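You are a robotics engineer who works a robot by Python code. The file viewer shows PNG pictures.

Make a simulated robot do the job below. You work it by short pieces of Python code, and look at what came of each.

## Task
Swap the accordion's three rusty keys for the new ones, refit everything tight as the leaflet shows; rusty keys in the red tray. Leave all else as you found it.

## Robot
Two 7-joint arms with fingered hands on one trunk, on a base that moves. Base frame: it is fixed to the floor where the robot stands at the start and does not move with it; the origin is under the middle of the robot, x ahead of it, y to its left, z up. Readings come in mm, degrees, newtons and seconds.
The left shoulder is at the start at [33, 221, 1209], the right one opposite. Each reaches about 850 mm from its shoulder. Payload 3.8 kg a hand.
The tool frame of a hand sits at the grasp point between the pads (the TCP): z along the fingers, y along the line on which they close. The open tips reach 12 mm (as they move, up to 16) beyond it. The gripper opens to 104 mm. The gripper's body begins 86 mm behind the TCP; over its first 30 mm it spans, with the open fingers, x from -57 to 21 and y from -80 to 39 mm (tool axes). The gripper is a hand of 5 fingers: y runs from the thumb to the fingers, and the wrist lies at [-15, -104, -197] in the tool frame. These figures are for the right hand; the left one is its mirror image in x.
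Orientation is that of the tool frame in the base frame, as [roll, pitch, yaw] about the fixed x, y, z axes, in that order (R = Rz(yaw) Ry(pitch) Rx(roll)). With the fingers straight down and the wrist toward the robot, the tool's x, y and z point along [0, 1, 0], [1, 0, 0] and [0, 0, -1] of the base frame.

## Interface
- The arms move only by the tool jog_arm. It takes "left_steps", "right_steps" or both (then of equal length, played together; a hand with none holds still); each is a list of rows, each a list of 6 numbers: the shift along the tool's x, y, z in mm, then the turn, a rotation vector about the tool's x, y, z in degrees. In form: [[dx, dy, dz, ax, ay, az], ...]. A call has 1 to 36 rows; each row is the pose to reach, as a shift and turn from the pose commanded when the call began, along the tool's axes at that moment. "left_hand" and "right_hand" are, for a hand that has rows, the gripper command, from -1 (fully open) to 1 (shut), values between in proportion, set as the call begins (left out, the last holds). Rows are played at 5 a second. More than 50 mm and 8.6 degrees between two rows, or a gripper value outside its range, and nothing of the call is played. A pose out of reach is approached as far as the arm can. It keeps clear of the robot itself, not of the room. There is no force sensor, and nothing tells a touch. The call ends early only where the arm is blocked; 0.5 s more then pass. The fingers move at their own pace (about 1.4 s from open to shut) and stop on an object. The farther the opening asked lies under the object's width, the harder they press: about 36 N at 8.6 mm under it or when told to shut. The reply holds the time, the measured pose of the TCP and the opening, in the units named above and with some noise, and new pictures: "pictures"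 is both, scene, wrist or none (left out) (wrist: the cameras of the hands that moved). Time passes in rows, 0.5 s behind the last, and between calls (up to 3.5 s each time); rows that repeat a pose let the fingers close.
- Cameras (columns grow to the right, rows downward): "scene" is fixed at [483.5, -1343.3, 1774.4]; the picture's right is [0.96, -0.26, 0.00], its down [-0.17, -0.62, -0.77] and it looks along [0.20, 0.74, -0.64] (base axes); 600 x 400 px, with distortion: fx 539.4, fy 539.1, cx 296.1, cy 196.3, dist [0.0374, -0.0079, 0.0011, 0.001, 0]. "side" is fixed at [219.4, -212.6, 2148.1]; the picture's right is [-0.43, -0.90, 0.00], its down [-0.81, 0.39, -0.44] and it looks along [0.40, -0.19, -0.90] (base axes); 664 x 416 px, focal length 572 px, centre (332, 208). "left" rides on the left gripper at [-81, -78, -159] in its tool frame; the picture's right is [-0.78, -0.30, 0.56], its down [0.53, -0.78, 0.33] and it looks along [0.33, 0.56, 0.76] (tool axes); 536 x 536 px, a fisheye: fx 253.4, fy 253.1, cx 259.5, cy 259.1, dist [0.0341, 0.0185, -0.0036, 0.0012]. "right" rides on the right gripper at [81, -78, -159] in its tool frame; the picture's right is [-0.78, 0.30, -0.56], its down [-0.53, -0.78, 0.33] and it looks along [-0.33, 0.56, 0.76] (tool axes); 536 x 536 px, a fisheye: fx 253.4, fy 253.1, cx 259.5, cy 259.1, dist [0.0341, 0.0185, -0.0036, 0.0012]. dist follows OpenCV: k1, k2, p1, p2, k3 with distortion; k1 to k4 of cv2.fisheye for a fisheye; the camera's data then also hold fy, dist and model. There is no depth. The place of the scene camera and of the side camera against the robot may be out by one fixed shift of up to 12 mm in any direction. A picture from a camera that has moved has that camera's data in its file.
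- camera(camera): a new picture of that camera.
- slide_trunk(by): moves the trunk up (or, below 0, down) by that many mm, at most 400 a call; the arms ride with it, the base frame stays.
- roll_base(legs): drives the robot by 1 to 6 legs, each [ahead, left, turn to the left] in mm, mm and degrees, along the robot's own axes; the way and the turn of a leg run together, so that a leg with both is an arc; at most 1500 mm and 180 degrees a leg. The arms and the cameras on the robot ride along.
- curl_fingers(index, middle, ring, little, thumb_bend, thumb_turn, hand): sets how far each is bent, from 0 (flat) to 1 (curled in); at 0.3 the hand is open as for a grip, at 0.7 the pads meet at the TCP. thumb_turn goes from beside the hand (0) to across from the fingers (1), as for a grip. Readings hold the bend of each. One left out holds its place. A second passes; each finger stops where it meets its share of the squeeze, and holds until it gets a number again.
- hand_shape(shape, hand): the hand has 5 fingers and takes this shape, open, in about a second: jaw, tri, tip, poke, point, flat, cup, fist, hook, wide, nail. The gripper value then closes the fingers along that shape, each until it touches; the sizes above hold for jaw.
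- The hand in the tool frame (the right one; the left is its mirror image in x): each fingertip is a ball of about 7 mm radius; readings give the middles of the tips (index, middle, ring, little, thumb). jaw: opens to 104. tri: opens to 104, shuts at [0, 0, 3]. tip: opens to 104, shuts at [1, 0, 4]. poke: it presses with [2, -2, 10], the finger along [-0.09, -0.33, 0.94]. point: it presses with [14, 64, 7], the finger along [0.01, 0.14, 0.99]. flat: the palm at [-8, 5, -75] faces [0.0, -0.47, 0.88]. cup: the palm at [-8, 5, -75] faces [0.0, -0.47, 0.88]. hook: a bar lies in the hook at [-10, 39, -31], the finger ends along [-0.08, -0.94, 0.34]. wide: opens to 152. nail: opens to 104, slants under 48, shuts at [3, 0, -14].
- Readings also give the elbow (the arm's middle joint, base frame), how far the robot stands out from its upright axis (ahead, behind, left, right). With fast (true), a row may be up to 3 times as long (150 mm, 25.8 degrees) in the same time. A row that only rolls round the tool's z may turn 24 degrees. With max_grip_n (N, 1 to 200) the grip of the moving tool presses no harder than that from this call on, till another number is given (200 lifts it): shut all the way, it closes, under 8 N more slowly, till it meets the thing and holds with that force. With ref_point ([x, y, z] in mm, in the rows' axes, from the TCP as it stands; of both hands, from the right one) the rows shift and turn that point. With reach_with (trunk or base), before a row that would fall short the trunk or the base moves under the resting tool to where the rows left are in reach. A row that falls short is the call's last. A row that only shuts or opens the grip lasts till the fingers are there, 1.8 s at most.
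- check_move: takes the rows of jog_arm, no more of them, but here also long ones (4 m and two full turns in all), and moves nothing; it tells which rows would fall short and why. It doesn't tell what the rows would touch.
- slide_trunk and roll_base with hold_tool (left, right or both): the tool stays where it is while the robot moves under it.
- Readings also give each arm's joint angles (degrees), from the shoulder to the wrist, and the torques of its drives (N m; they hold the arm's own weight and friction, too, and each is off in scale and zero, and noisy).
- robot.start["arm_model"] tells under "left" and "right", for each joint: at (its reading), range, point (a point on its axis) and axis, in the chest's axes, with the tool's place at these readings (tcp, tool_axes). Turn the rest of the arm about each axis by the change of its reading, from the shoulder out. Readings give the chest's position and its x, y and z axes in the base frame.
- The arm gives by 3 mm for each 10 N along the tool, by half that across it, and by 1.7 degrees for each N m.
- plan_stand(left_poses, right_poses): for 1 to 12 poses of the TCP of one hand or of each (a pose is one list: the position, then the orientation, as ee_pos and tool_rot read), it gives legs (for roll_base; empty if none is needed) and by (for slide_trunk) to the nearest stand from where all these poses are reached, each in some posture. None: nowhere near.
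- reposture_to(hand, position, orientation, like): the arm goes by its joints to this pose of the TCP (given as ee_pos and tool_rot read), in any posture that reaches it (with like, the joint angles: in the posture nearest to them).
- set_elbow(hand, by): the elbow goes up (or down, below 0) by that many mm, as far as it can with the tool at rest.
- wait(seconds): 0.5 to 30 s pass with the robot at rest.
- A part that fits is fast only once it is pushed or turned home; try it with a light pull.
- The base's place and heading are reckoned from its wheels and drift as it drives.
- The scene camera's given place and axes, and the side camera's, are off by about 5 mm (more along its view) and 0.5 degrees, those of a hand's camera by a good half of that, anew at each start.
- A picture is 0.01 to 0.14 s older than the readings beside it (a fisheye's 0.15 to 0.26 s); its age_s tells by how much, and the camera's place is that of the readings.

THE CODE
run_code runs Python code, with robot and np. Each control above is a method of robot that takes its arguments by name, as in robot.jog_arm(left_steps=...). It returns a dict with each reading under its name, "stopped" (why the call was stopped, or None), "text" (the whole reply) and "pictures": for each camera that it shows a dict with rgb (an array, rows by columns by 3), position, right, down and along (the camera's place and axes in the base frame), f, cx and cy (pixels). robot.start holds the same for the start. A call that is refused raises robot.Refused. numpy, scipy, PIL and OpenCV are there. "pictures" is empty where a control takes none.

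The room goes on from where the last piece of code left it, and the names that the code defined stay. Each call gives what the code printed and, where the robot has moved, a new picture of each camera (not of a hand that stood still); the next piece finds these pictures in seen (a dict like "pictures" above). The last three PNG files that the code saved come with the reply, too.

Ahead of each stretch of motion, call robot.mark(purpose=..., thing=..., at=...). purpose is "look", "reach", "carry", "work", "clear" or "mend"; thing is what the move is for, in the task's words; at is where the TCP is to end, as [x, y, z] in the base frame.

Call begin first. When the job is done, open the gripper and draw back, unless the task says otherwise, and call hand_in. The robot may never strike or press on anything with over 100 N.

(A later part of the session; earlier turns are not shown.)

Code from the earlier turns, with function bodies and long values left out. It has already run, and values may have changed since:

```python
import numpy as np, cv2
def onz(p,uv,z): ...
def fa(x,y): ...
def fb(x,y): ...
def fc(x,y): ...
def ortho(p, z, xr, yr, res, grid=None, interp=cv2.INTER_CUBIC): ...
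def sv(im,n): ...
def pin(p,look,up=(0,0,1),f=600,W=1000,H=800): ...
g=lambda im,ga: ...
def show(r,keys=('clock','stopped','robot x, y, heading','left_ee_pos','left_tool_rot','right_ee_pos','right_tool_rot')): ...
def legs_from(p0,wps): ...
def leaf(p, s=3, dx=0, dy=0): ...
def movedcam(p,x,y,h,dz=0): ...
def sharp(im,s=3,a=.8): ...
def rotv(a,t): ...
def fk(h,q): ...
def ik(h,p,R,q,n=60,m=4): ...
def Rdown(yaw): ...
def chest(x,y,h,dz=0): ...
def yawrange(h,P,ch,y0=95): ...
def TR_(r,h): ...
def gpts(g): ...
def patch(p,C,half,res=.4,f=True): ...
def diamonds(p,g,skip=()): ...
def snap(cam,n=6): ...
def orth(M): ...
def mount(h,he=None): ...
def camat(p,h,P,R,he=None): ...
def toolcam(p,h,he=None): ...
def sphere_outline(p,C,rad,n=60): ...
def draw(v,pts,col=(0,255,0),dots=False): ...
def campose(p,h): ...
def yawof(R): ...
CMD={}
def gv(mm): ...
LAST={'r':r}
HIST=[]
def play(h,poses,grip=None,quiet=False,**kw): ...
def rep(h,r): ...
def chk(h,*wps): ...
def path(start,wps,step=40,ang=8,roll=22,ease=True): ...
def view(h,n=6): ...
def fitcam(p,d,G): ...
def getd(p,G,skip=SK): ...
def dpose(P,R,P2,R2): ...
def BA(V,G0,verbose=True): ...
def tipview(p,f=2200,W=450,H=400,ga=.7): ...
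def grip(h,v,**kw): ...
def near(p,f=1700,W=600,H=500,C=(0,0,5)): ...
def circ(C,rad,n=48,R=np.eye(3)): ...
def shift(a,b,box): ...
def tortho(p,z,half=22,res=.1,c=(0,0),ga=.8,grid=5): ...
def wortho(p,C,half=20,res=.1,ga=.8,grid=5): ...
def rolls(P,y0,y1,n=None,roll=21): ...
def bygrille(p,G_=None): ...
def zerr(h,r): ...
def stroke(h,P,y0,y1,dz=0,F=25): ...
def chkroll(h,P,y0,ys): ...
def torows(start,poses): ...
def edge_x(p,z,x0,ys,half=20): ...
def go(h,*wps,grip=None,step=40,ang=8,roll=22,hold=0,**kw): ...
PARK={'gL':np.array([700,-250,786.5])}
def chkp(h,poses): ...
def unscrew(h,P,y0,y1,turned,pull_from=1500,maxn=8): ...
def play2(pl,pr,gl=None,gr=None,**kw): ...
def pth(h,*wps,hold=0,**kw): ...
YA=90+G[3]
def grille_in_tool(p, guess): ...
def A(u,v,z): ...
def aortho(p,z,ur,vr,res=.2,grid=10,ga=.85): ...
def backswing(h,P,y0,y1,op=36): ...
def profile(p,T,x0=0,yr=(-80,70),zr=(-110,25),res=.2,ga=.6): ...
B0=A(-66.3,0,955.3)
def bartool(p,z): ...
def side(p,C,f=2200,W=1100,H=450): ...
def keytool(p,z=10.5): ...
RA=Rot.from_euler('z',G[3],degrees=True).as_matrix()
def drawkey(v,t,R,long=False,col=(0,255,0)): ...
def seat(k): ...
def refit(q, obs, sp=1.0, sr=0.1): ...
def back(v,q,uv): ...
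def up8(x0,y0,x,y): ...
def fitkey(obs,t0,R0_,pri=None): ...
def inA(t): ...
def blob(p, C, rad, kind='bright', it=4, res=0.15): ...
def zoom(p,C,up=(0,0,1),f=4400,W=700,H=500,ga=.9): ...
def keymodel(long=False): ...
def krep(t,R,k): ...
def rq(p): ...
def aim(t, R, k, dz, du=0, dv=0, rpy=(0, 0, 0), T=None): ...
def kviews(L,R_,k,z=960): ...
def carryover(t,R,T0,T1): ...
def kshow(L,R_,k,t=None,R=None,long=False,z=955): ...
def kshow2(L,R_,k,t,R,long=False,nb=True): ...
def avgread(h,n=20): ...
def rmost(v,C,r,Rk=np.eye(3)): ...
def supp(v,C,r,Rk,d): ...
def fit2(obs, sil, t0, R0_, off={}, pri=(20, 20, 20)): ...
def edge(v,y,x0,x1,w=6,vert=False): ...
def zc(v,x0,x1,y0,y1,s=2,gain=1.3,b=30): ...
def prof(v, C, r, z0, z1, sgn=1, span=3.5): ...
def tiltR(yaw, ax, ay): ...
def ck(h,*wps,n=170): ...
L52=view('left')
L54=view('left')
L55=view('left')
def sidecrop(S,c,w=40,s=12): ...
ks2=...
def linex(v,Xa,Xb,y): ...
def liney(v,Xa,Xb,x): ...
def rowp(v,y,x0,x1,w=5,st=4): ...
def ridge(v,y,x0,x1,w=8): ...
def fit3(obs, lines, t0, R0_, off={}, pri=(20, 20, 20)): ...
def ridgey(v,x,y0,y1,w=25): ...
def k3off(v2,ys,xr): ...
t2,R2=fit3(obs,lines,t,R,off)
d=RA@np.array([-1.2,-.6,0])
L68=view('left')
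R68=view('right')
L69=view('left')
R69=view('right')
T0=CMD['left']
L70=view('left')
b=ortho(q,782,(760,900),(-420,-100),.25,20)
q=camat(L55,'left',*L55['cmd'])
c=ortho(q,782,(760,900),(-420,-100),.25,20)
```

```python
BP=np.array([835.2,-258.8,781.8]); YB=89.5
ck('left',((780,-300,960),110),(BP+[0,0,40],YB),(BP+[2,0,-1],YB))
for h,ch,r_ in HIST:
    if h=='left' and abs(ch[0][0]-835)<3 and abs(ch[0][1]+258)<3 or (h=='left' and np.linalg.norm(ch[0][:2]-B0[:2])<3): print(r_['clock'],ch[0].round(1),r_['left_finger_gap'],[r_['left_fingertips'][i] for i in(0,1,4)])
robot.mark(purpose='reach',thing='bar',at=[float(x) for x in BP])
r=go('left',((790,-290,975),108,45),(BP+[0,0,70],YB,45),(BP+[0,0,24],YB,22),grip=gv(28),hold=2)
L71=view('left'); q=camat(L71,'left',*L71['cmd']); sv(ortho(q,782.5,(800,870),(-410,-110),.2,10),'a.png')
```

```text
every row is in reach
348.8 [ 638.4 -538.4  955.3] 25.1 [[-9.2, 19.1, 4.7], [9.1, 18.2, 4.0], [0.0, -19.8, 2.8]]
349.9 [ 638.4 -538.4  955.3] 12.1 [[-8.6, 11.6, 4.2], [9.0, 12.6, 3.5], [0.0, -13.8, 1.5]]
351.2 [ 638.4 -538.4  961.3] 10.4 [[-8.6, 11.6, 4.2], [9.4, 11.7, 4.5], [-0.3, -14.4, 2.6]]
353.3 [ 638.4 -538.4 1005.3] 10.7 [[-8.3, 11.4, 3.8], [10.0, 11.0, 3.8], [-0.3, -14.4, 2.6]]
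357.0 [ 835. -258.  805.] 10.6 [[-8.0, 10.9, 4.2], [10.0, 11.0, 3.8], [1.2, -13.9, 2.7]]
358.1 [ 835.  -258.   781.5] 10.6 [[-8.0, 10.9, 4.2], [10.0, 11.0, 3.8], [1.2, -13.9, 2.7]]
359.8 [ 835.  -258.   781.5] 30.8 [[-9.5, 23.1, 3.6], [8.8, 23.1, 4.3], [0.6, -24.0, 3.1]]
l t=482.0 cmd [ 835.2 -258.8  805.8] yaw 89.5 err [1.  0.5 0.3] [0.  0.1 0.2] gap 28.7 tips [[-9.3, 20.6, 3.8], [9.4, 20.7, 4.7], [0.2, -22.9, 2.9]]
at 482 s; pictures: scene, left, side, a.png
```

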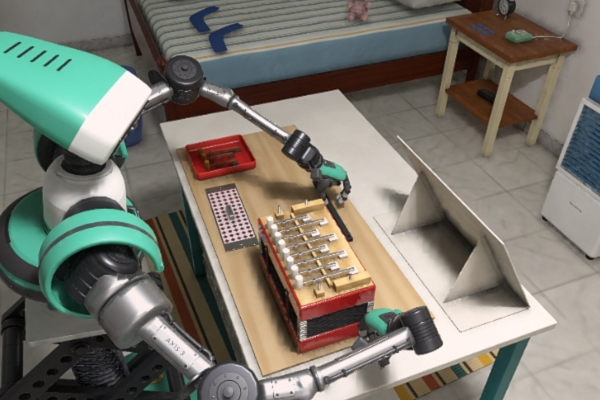

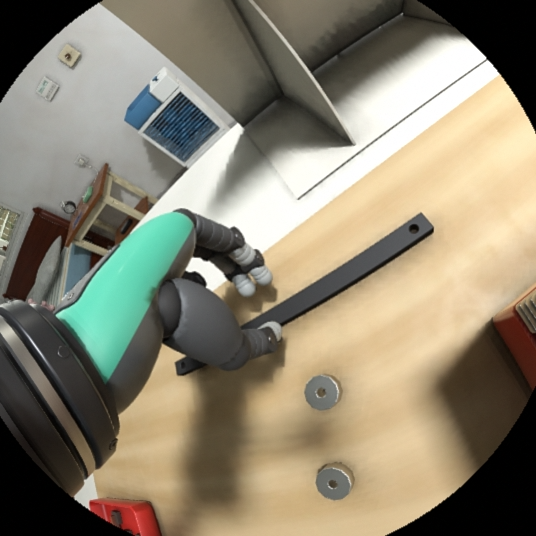

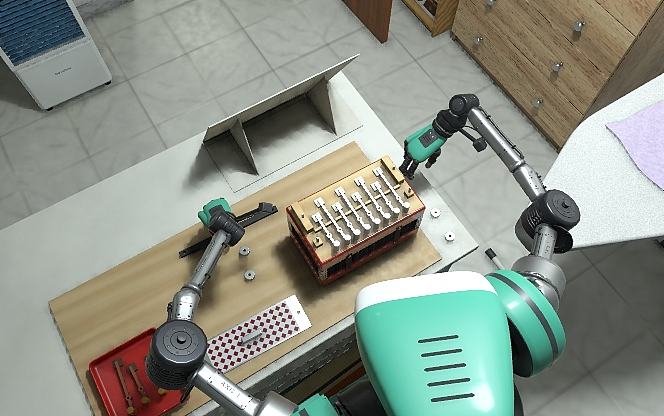

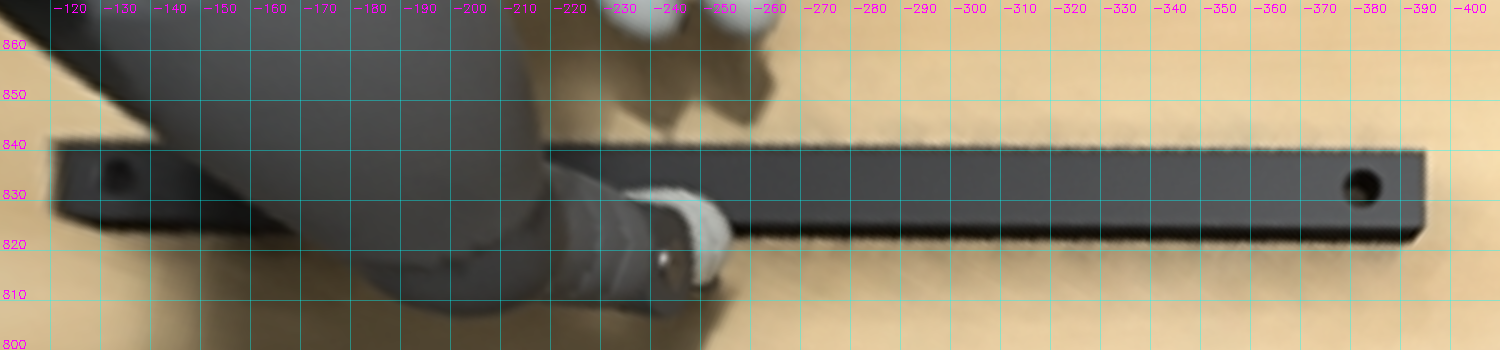

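```python
BP=np.array([834.6,-257.9,781.3])
r=go('left',(BP+[0,0,7],YB,10),(BP,YB,4))
r=grip('left',gv(9),max_grip_n=40)
L72=view('left')
robot.mark(purpose='carry',thing='bar',at=[float(x) for x in B0])
r=go('left',(BP+[0,0,8],YB,4),(BP+[0,0,45],YB,18),hold=1)
L73=view('left')
sv(np.vstack([bartool(L72,-.5),bartool(L73,-.5)]),'a.png')
```

```text
l t=483.3 cmd [ 834.6 -257.9  781.3] yaw 89.5 err [-0.7  0.5 -0.3] [0.  0.1 0.2] gap 28.7 tips [[-9.3, 20.6, 3.8], [9.4, 20.7, 4.7], [0.2, -22.9, 2.9]]
l t=484.4 cmd [ 834.6 -257.9  781.3] yaw 89.5 err [-0.3  0.8 -0.6] [0.  0.2 0.2] gap 13.8 tips [[-8.7, 11.3, 3.6], [7.1, 11.7, 2.9], [0.1, -12.6, 2.0]]
l t=486.3 cmd [ 834.6 -257.9  826.3] yaw 89.5 err [-0.6  0.7  1.6] [0.  0.1 0.2] gap 11.1 tips [[-9.3, 11.4, 4.3], [7.5, 12.6, 3.4], [0.8, -15.5, 2.8]]
at 486 s; pictures: scene, left, side, a.png
```

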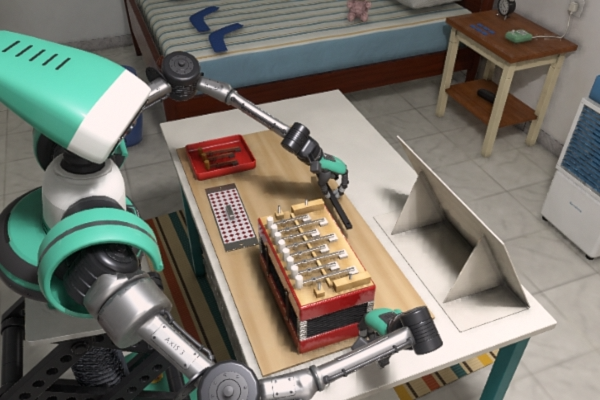

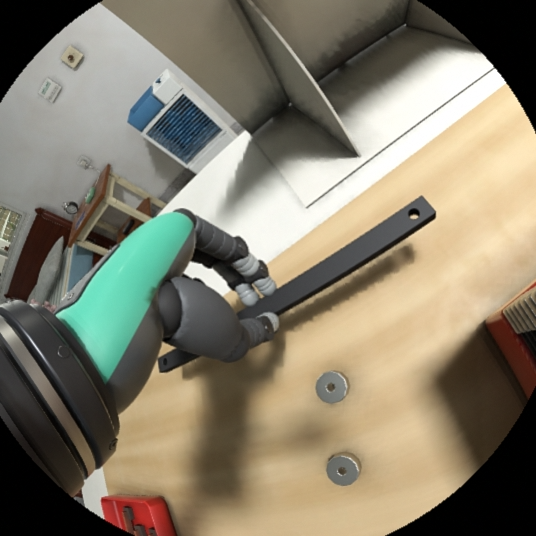

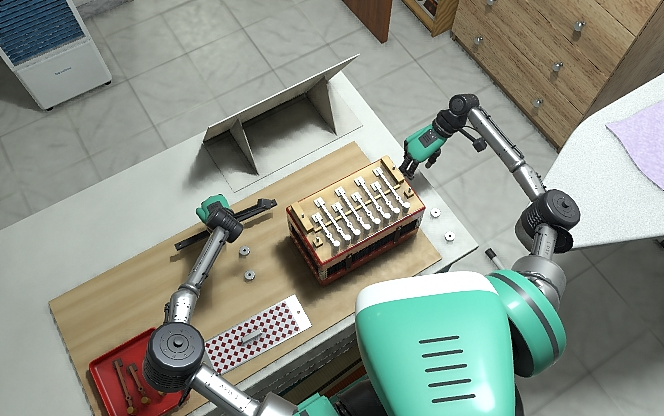

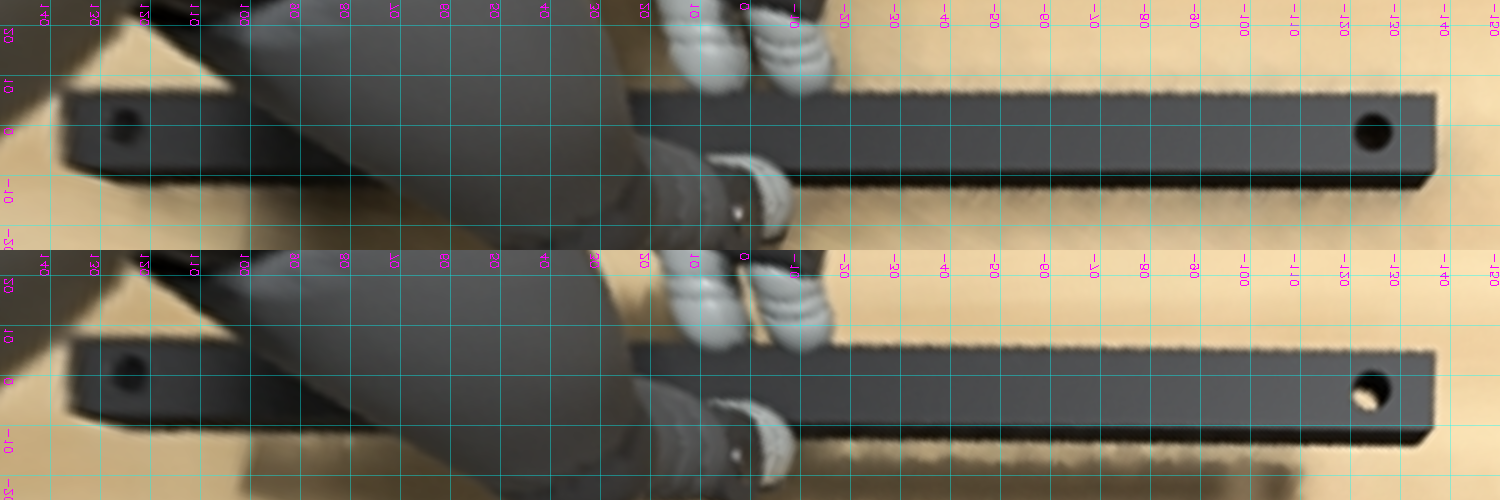

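```python
r=robot.slide_trunk(by=100); LAST['r']=r
print({k:r[k] for k in('left_ee_pos','left_tool_rot','right_ee_pos','right_tool_rot','chest position','left_finger_gap')})
for h in CMD: CMD[h]=(CMD[h][0]+[0,0,100],CMD[h][1])
BH=A(-67,0,992)
r=go('left',((825,-270,1000),YB,38),((720,-450,1012),91,45),(BH+[0,0,14],YA+.7,35),(BH,YA+.7,8),hold=2)
L74=view('left'); R74=view('right')
ql=camat(L74,'left',*L74['cmd']); qr=rq(R74)
def barviews(L,R_):
    ql=camat(L,'left',*L['cmd']); qr=rq(R_)
    return [pin(ql,A(-68,-124.9,970),up=(1,0,0),f=2600,W=600,H=600),pin(ql,A(-68,124.9,970),up=(1,0,0),f=3000,W=600,H=600),pin(qr,A(-68,-124.9,972),f=2400,W=600,H=600),pin(qr,A(-68,124.9,972),f=4000,W=600,H=600)]
bv=barviews(L74,R74)
def showbv(bv,n='a.png'):
    out=[]
    for v,s in zip(bv,(-1,1,-1,1)):
        w=dict(v); w['rgb']=g(v['rgb'],.75).copy()
        for z in(947,968.5): draw(w,circ(A(-68,124.9*s,z),3),(255,0,0))
        out.append(w['rgb'])
    sv(np.vstack([np.hstack(out[:2]),np.hstack(out[2:])]),n)
showbv(bv); sv(bartool(L74,-.5),'b.png')
```

```text
{'left_ee_pos': [833.9, -257.6, 926.1], 'left_tool_rot': [-179.6, 0.1, 89.7], 'right_ee_pos': [724.7, -765.0, 933.1], 'right_tool_rot': [179.7, -0.1, 179.9], 'chest position': [173.8, -423.9, 1211.9], 'left_finger_gap': 11.2}
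l t=491.4 cmd [ 637.7 -538.4  992. ] yaw 92.1 err [0.6 0.4 0.9] [-0.   0.1 -0.1] gap 9.2 tips [[-8.0, 11.0, 4.5], [9.4, 11.4, 4.7], [1.2, -13.1, 2.3]]
at 491 s; pictures: scene, right, left, side, a.png, b.png
```

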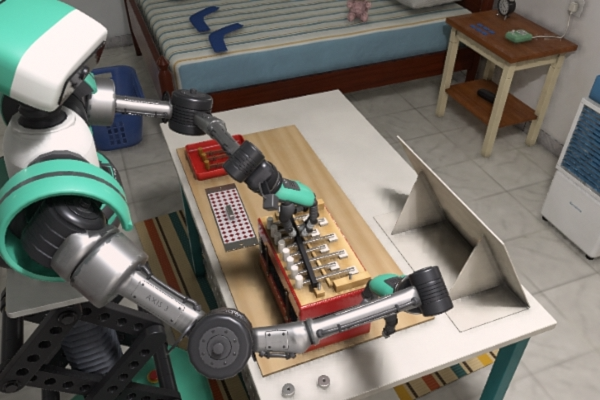

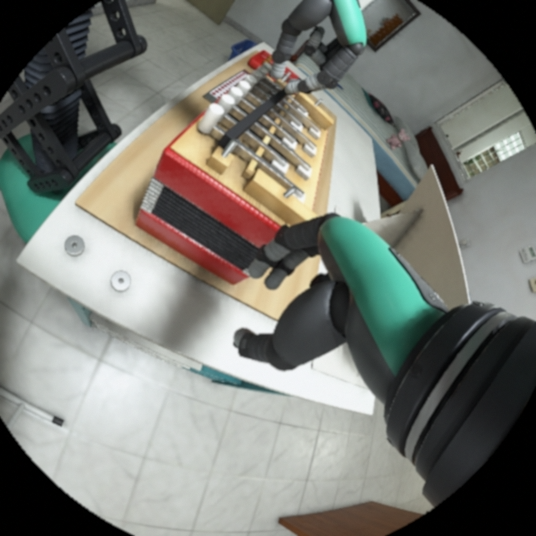

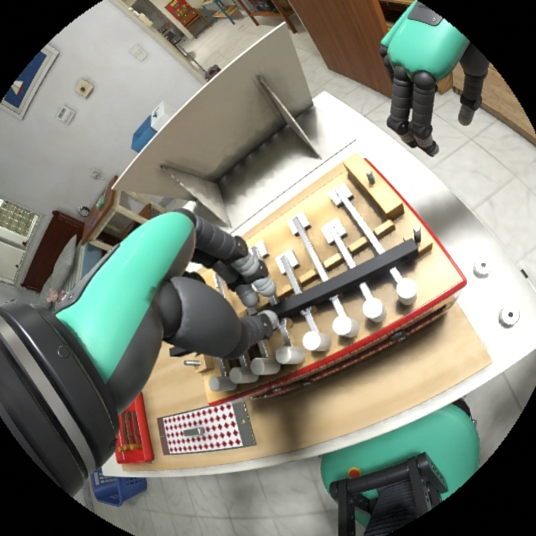

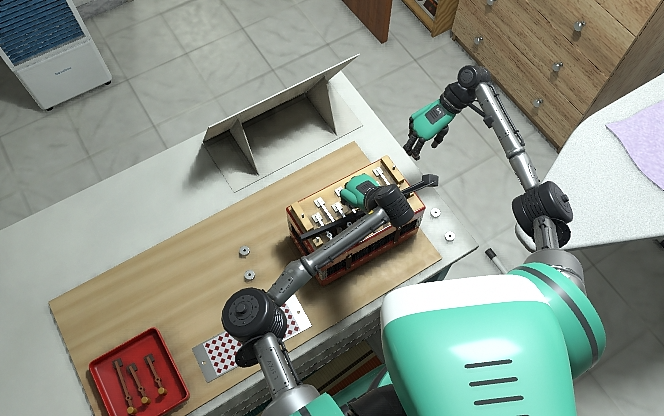

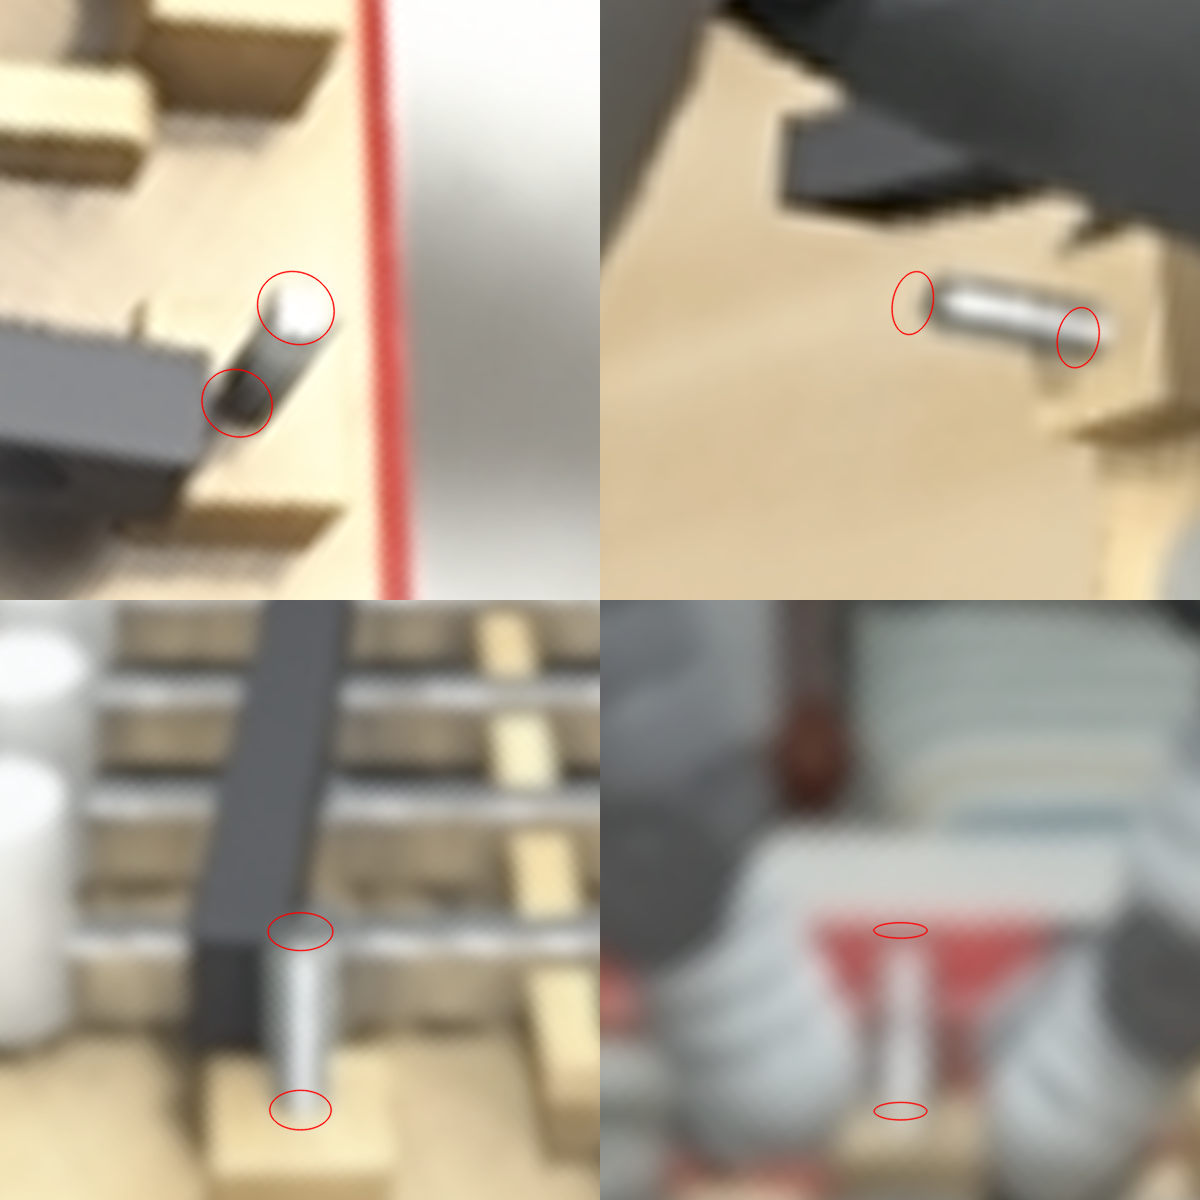

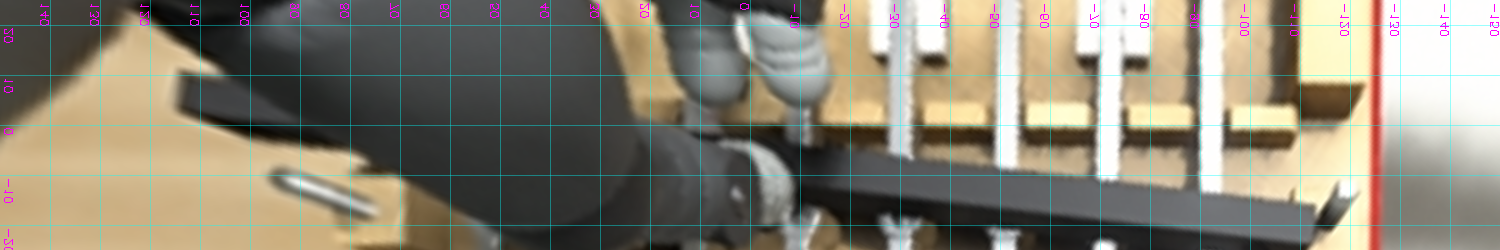

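```python
a=aortho(ql,962,(-125,45),(-150,190),.25); b=aortho(ql,946,(-125,45),(-150,190),.25)
sv(np.vstack([a,b]),'a.png')
v=pin(qr,A(-60,-20,955),f=1500,W=1000,H=1000); sv(g(v['rgb'],.8),'b.png')
S=snap('side',8); S2=snap('scene',8)
sv(np.hstack([sidecrop(S,(345,215),60,6),sidecrop(S2,(305,250),60,6)]),'c.png')
```

```text
at 491 s; pictures: a.png, b.png, c.png
```

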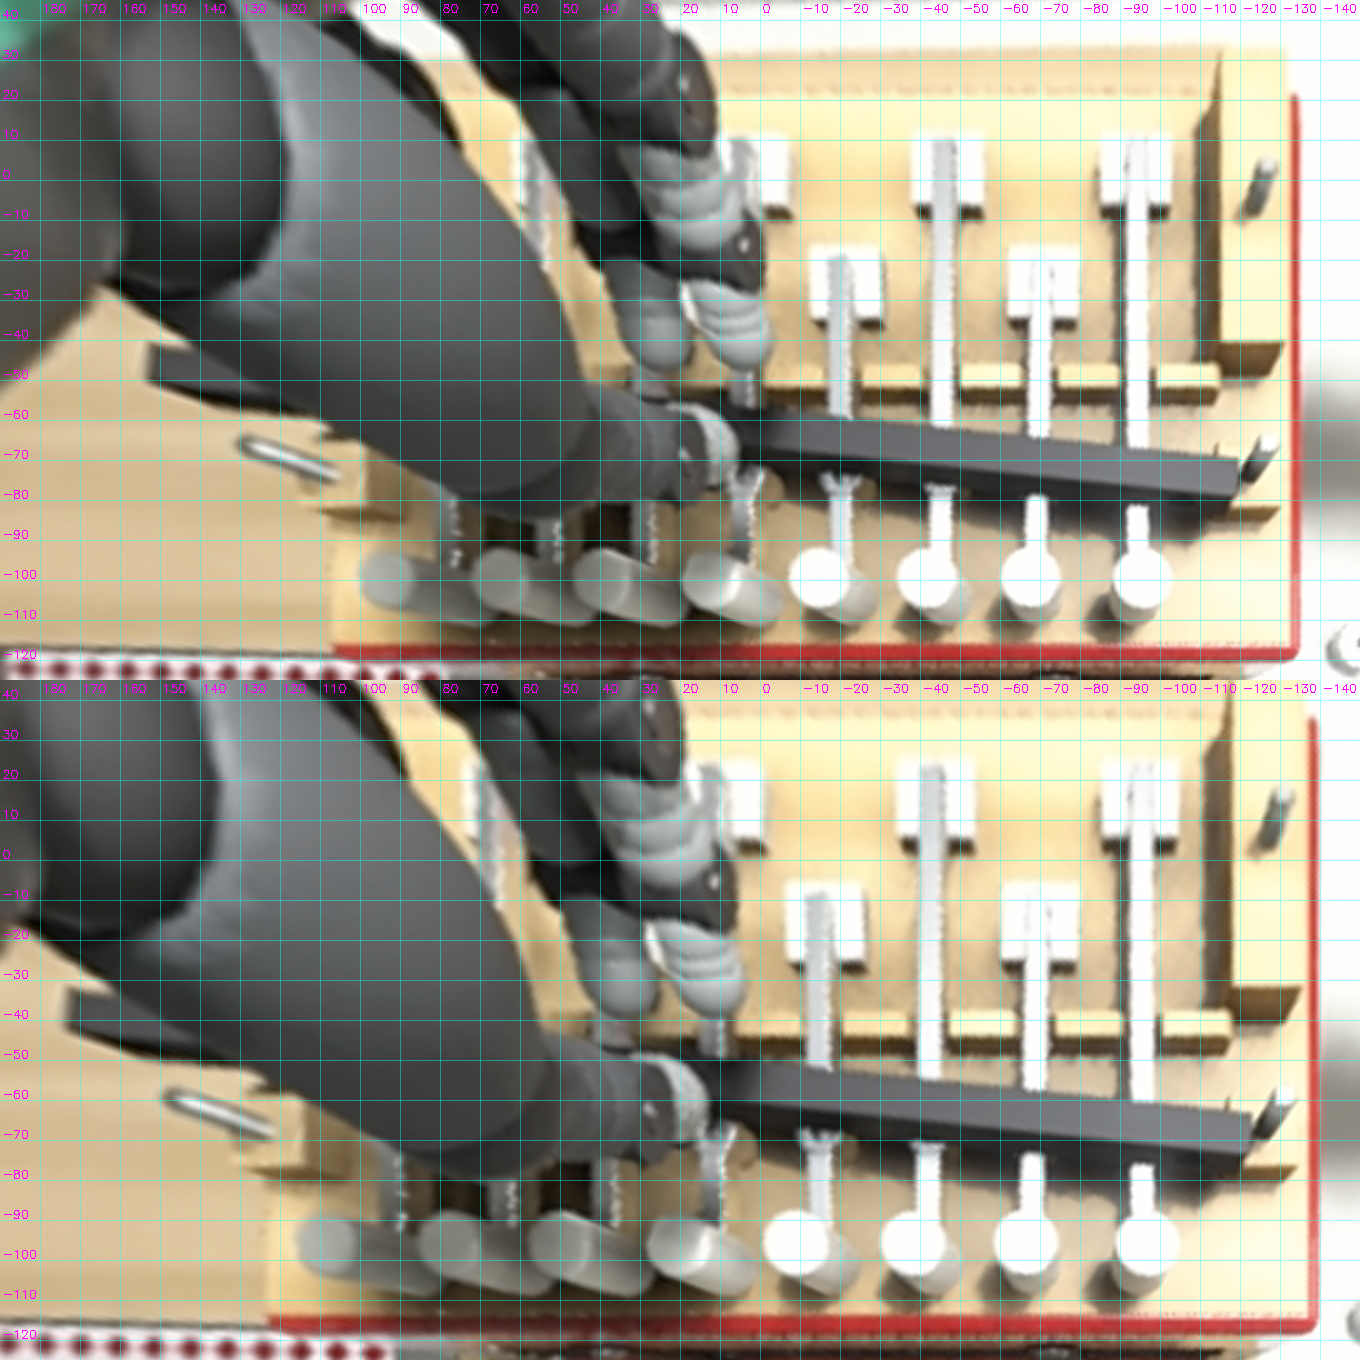

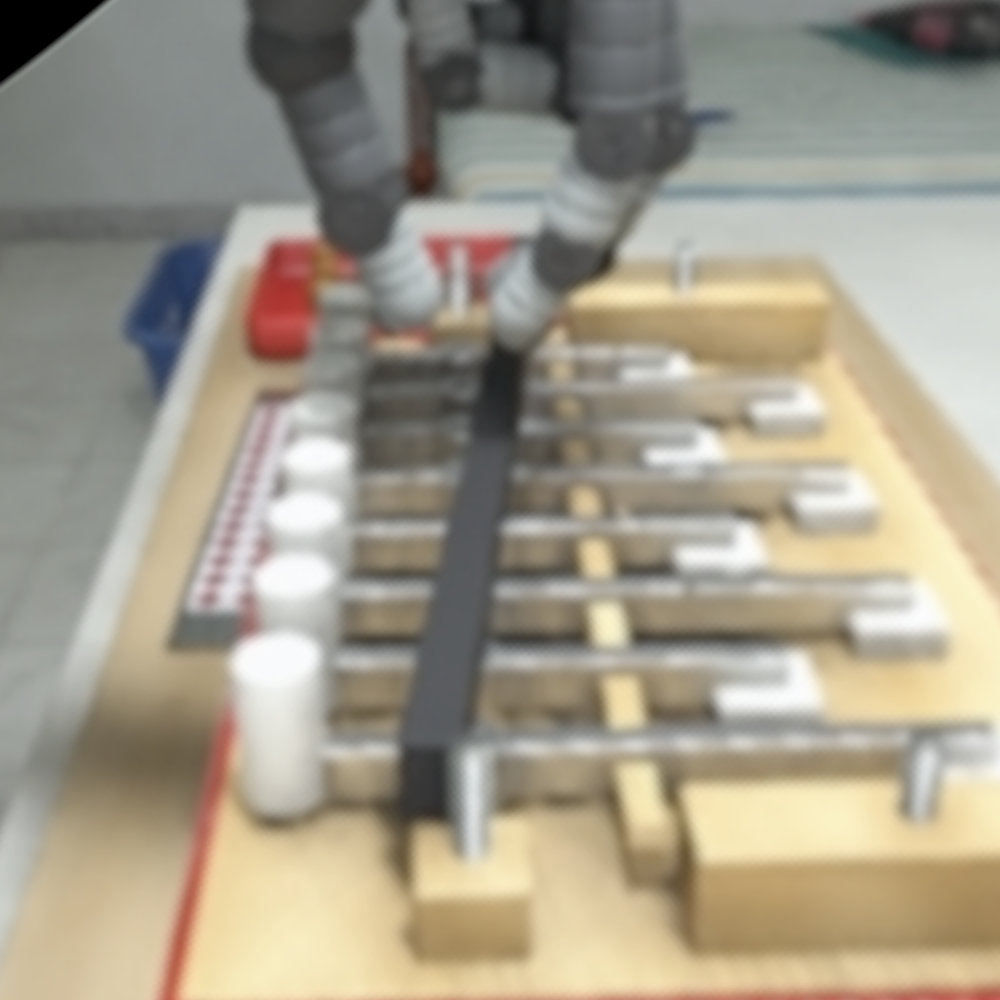

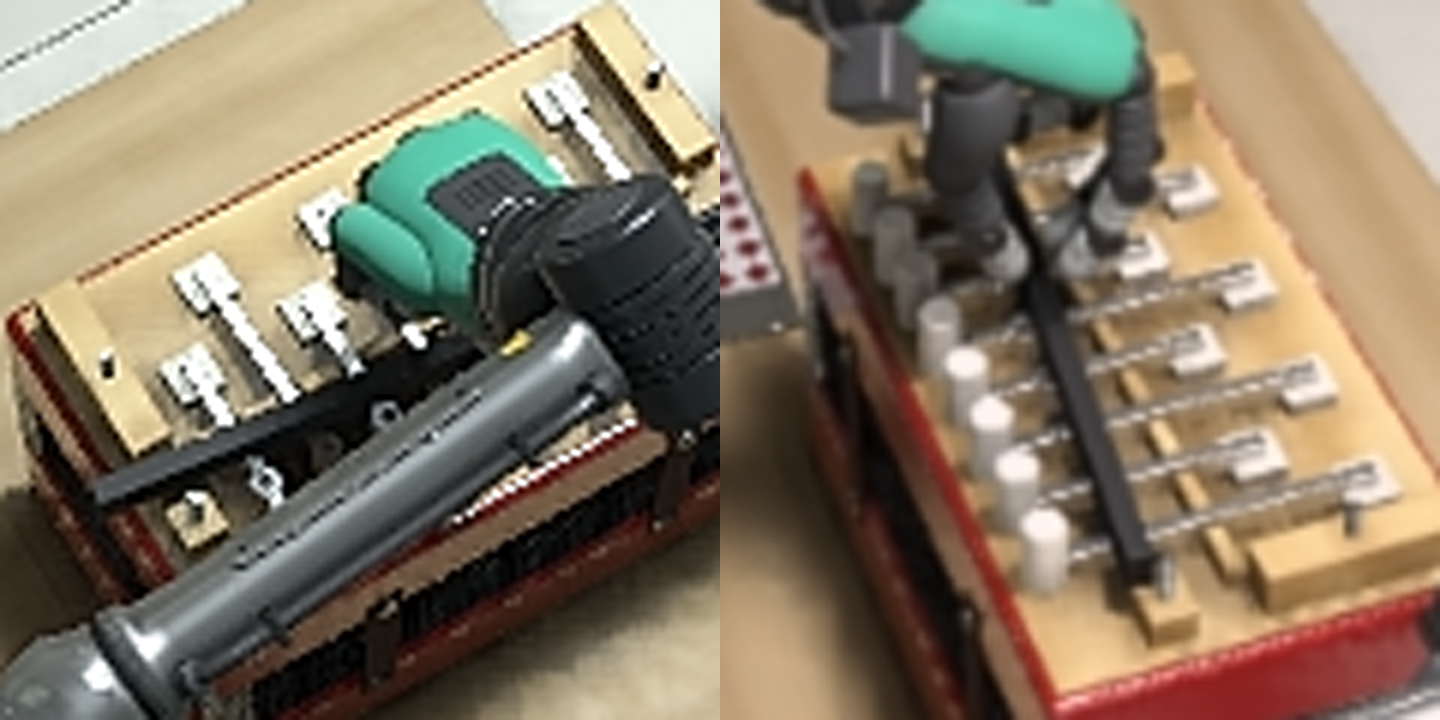

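```python
L75=view('left',24); R75=view('right',24)
def boost(p,k=2.6):
    q=dict(p); q['rgb']=np.clip(255*(p['rgbf']/255*k)**.9,0,255).astype(np.uint8); return q
ql=camat(boost(L75),'left',*L75['cmd']); qr=rq(boost(R75))
a=pin(ql,A(-72,-95,955),up=(1,0,0),f=2600,W=1000,H=500)['rgb']; b=pin(qr,A(-72,-105,955),f=2600,W=600,H=500)['rgb']
c=pin(ql,A(-50,135,955),up=(1,0,0),f=3600,W=700,H=500)['rgb']
d=pin(camat(boost(L52),'left',*L52['cmd']),np.array([835,-150,778]),f=4000,W=900,H=500)['rgb']
e=pin(camat(boost(L73),'left',*L73['cmd']),np.array([833,-370,822]),up=(1,0,0),f=2600,W=800,H=500)['rgb']
f_=pin(camat(boost(L54),'left',*L54['cmd']),np.array([835,-150,778]),f=2600,W=800,H=500)['rgb']
sv(np.vstack([np.hstack([a,b]),np.hstack([c,d]),np.hstack([e,f_])]),'a.png')
```

```text
at 491 s; pictures: a.png
```

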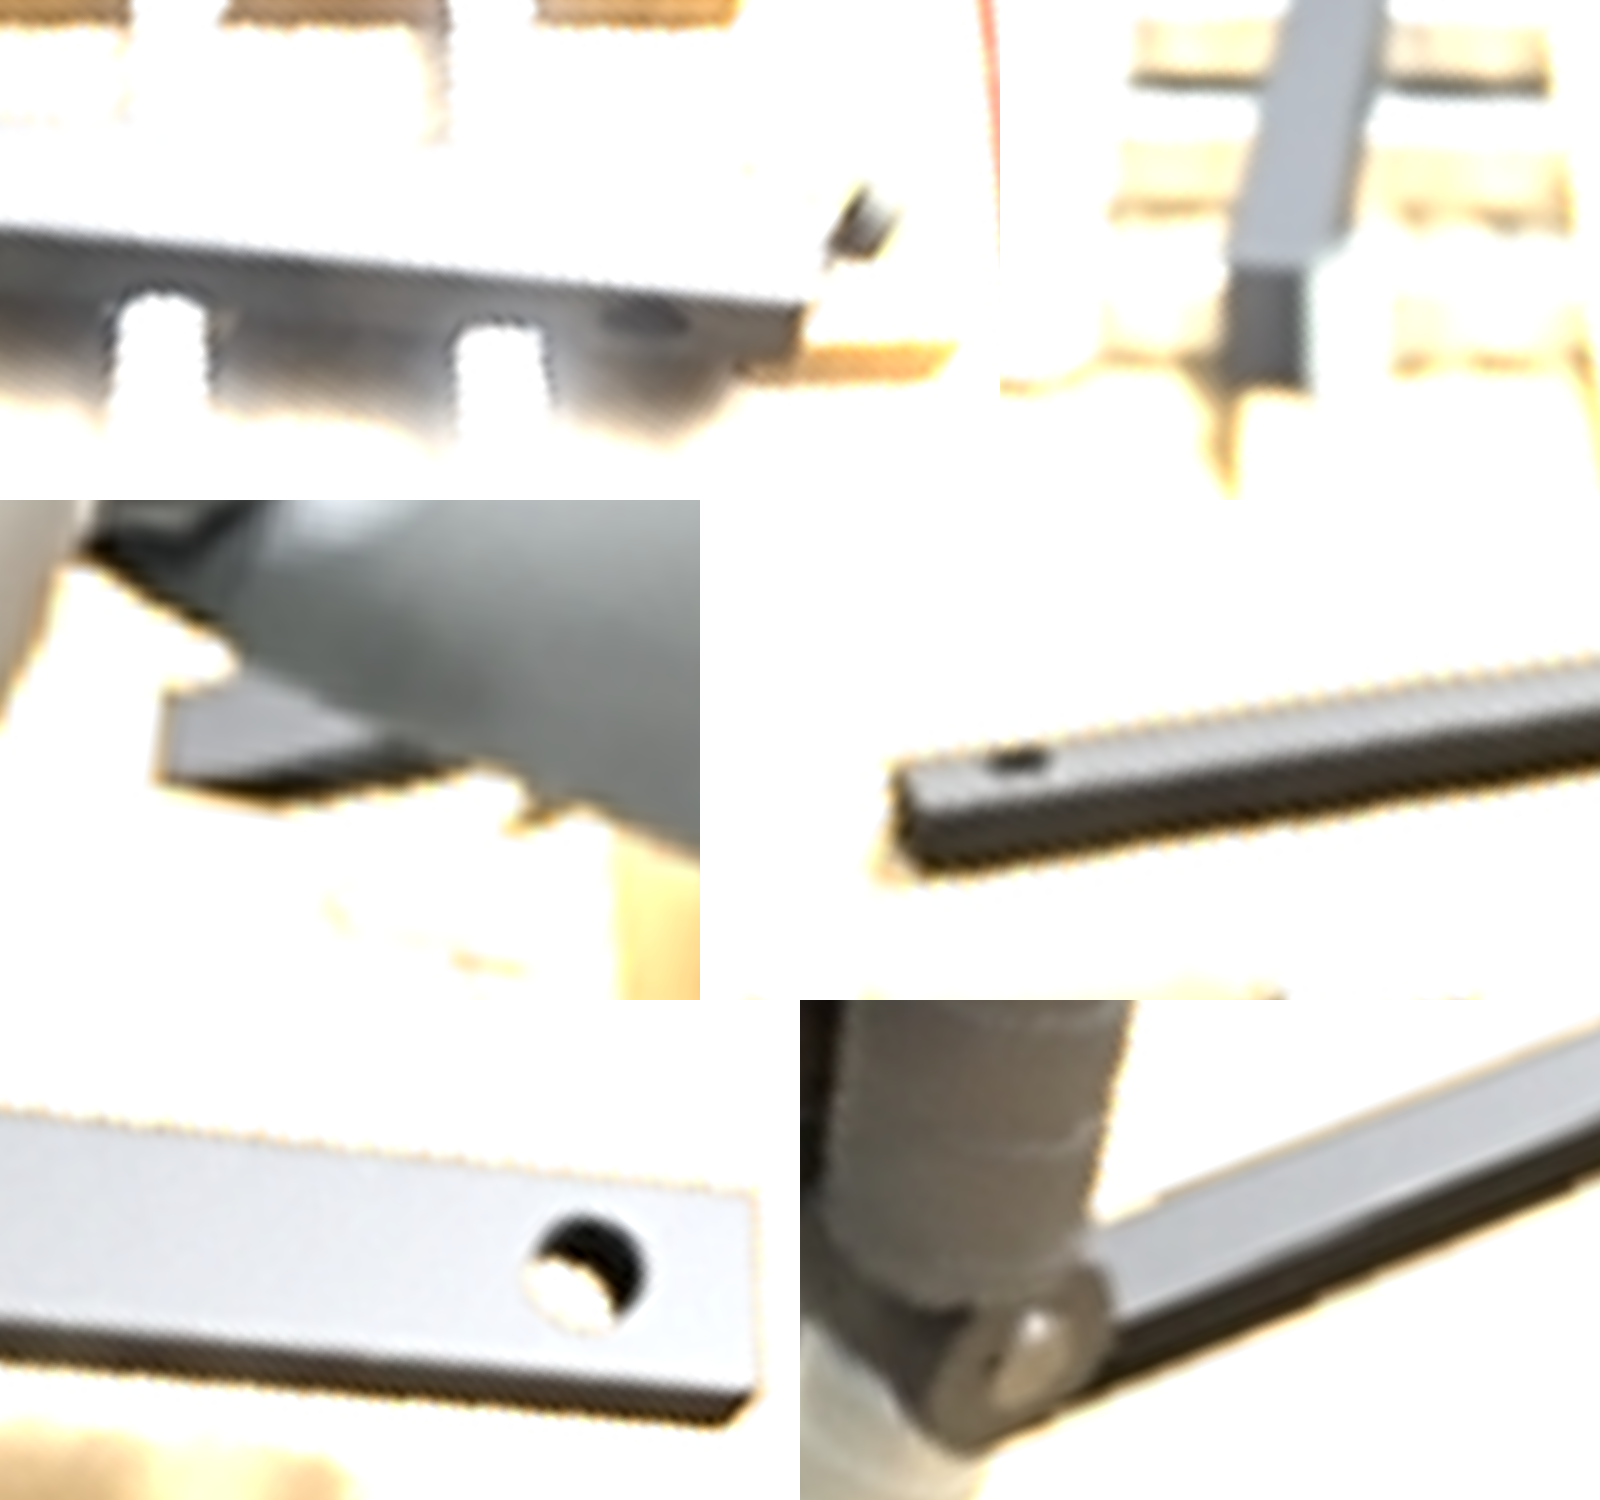

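```python
BU=A(-59,17,959.3); YU=85.45
robot.mark(purpose='mend',thing='bar',at=[float(x) for x in BU])
r=go('left',(BU+[0,0,20],YU,12),(BU+[0,0,10],YU,5),(BU,YU,5),grip=gv(20),max_grip_n=26)
r=grip('left',1,max_grip_n=26)
r=go('left',(BU+[0,0,8],YU,4),(BU+[0,0,45],YU,16),hold=1)
L76=view('left'); R76=view('right')
sv(bartool(L76,-3),'a.png')
v=pin(rq(R76),A(-60,-20,985),f=1500,W=1000,H=800); sv(g(v['rgb'],.8),'b.png')
```

```text
l t=493.0 cmd [ 645.3 -521.3  959.3] yaw 85.5 err [ 0.9 -0.2  1.1] [0.  0.1 0.2] gap 20.6 tips [[-8.1, 17.5, 3.9], [9.2, 16.8, 3.6], [-0.3, -18.9, 2.0]]
l t=494.5 cmd [ 645.3 -521.3  959.3] yaw 85.5 err [-1.3  0.1  0.2] [0.  0.1 0.2] gap 6.7 tips [[-9.2, 10.0, 3.8], [9.9, 9.4, 2.7], [-0.3, -8.6, 2.1]]
l t=496.2 cmd [ 645.3 -521.3 1004.3] yaw 85.5 err [-0.7 -0.7  0.2] [0.  0.1 0.3] gap 6.8 tips [[-6.5, 10.2, 4.0], [9.9, 9.4, 2.7], [-0.1, -8.4, 2.0]]
at 496 s; pictures: scene, left, side, a.png, b.png
```

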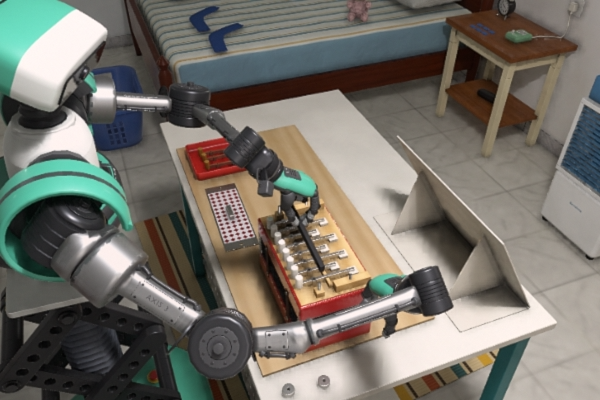

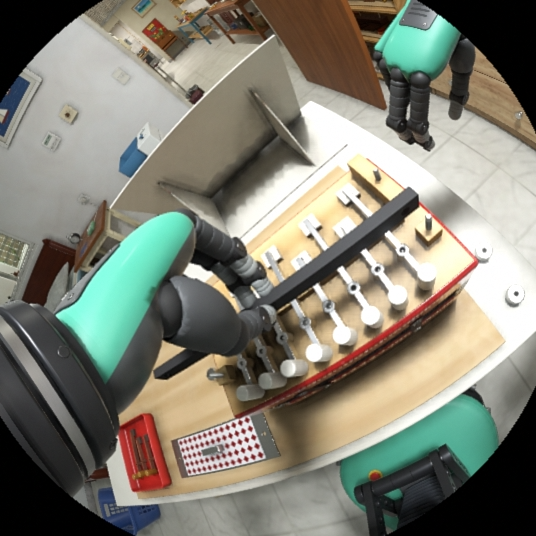

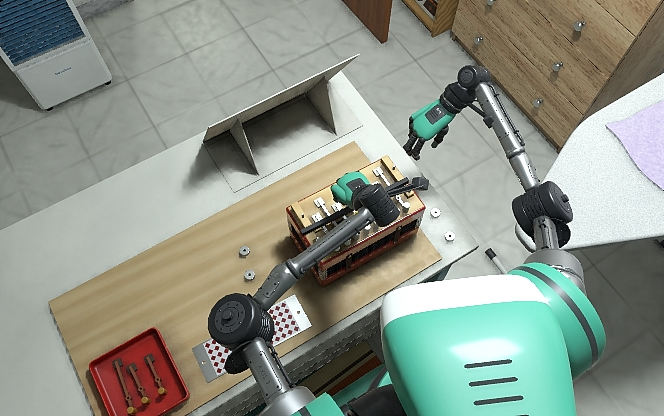

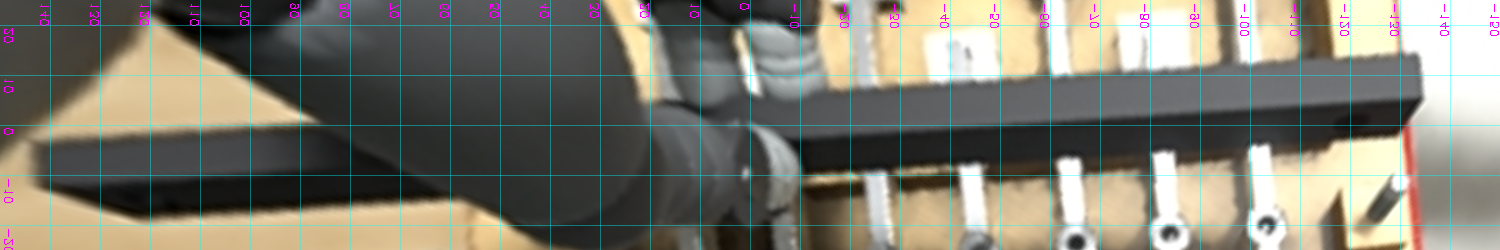

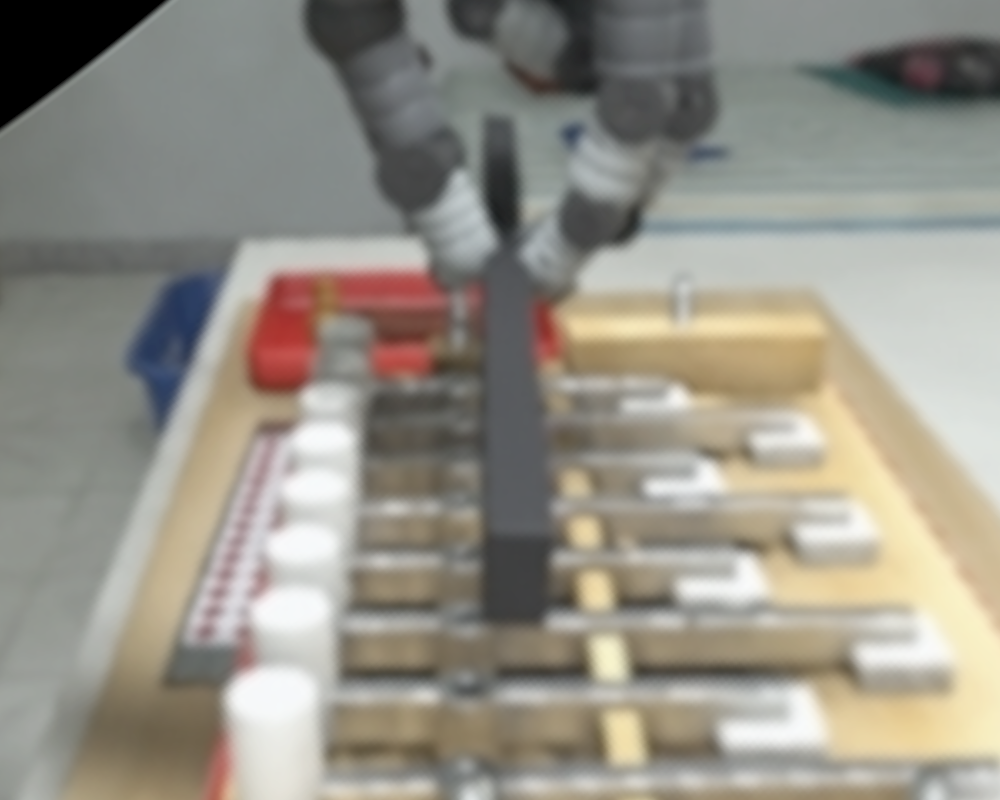

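```python
BS=np.array([822,-258,786.]); YS=86.5
robot.mark(purpose='mend',thing='bar',at=[float(x) for x in BS])
r=go('left',((750,-390,1008),YS,36),((820,-268,985),YS,36),(BS+[0,0,25],YS,36),(BS+[0,0,6],YS,10),(BS,YS,3),hold=1)
L77=view('left')
sv(bartool(L77,-3),'a.png')
```

```text
l t=500.2 cmd [ 822. -258.  786.] yaw 86.5 err [-0.3 -0.2  0.6] [-0.1  0.   0.1] gap 6.5 tips [[-6.5, 10.2, 4.0], [7.7, 9.8, 3.0], [-0.1, -8.4, 2.0]]
at 500 s; pictures: scene, left, side, a.png
```

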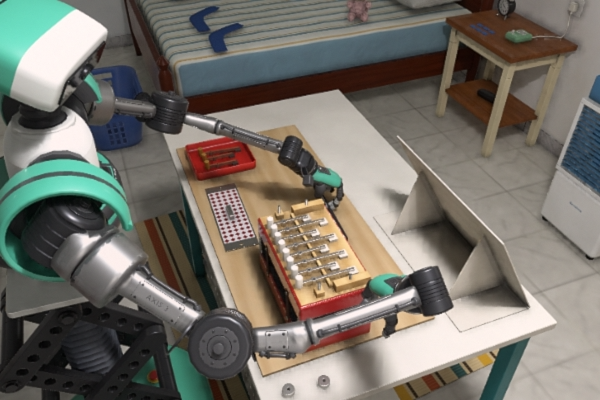

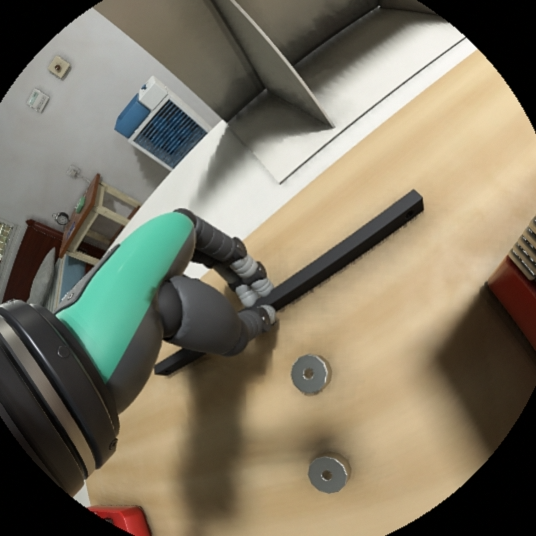

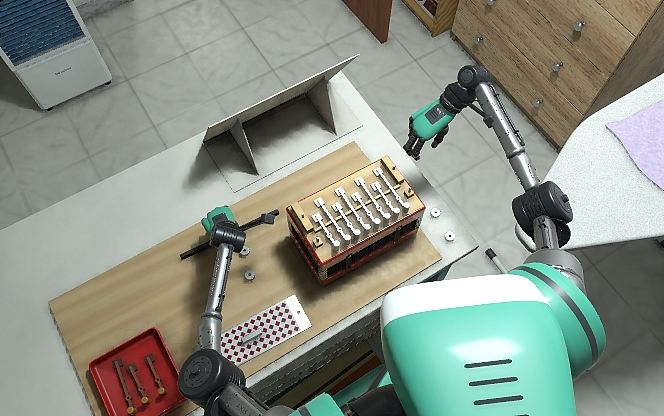

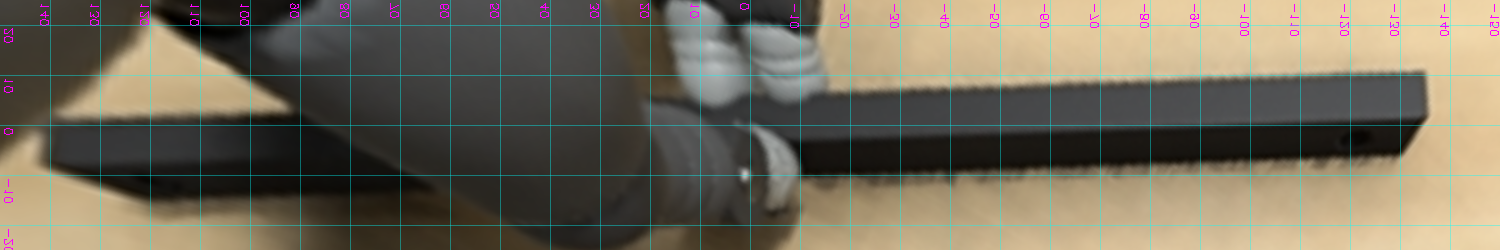

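```python
robot.mark(purpose='mend',thing='bar',at=[848,-256,795])
r=grip('left',gv(30))
r=go('left',((832,-256,789.5),88.6,6),((836,-256,790),88.6,3),((842,-256,793),88.6,2.5),((848,-256,795),88.6,2.5),((846,-256,802),88.6,5),((837,-255.5,806),88.6,8),hold=2)
L78=view('left'); q=camat(L78,'left',*L78['cmd']); sv(ortho(q,782,(800,870),(-410,-110),.2,10),'a.png')
```

```text
l t=501.9 cmd [ 822. -258.  786.] yaw 86.5 err [-0.3  0.3  1. ] [-0.2 -0.1  0.3] gap 31.3 tips [[-7.5, 22.6, 3.6], [8.2, 22.5, 2.5], [0.0, -22.6, 3.1]]
l t=505.4 cmd [ 837.  -255.5  806. ] yaw 88.6 err [0.  1.1 0.1] [-0.1  0.  -0.1] gap 31.3 tips [[-7.5, 22.6, 3.6], [8.2, 22.5, 2.5], [0.0, -22.6, 3.1]]
at 505 s; pictures: scene, left, side, a.png
```

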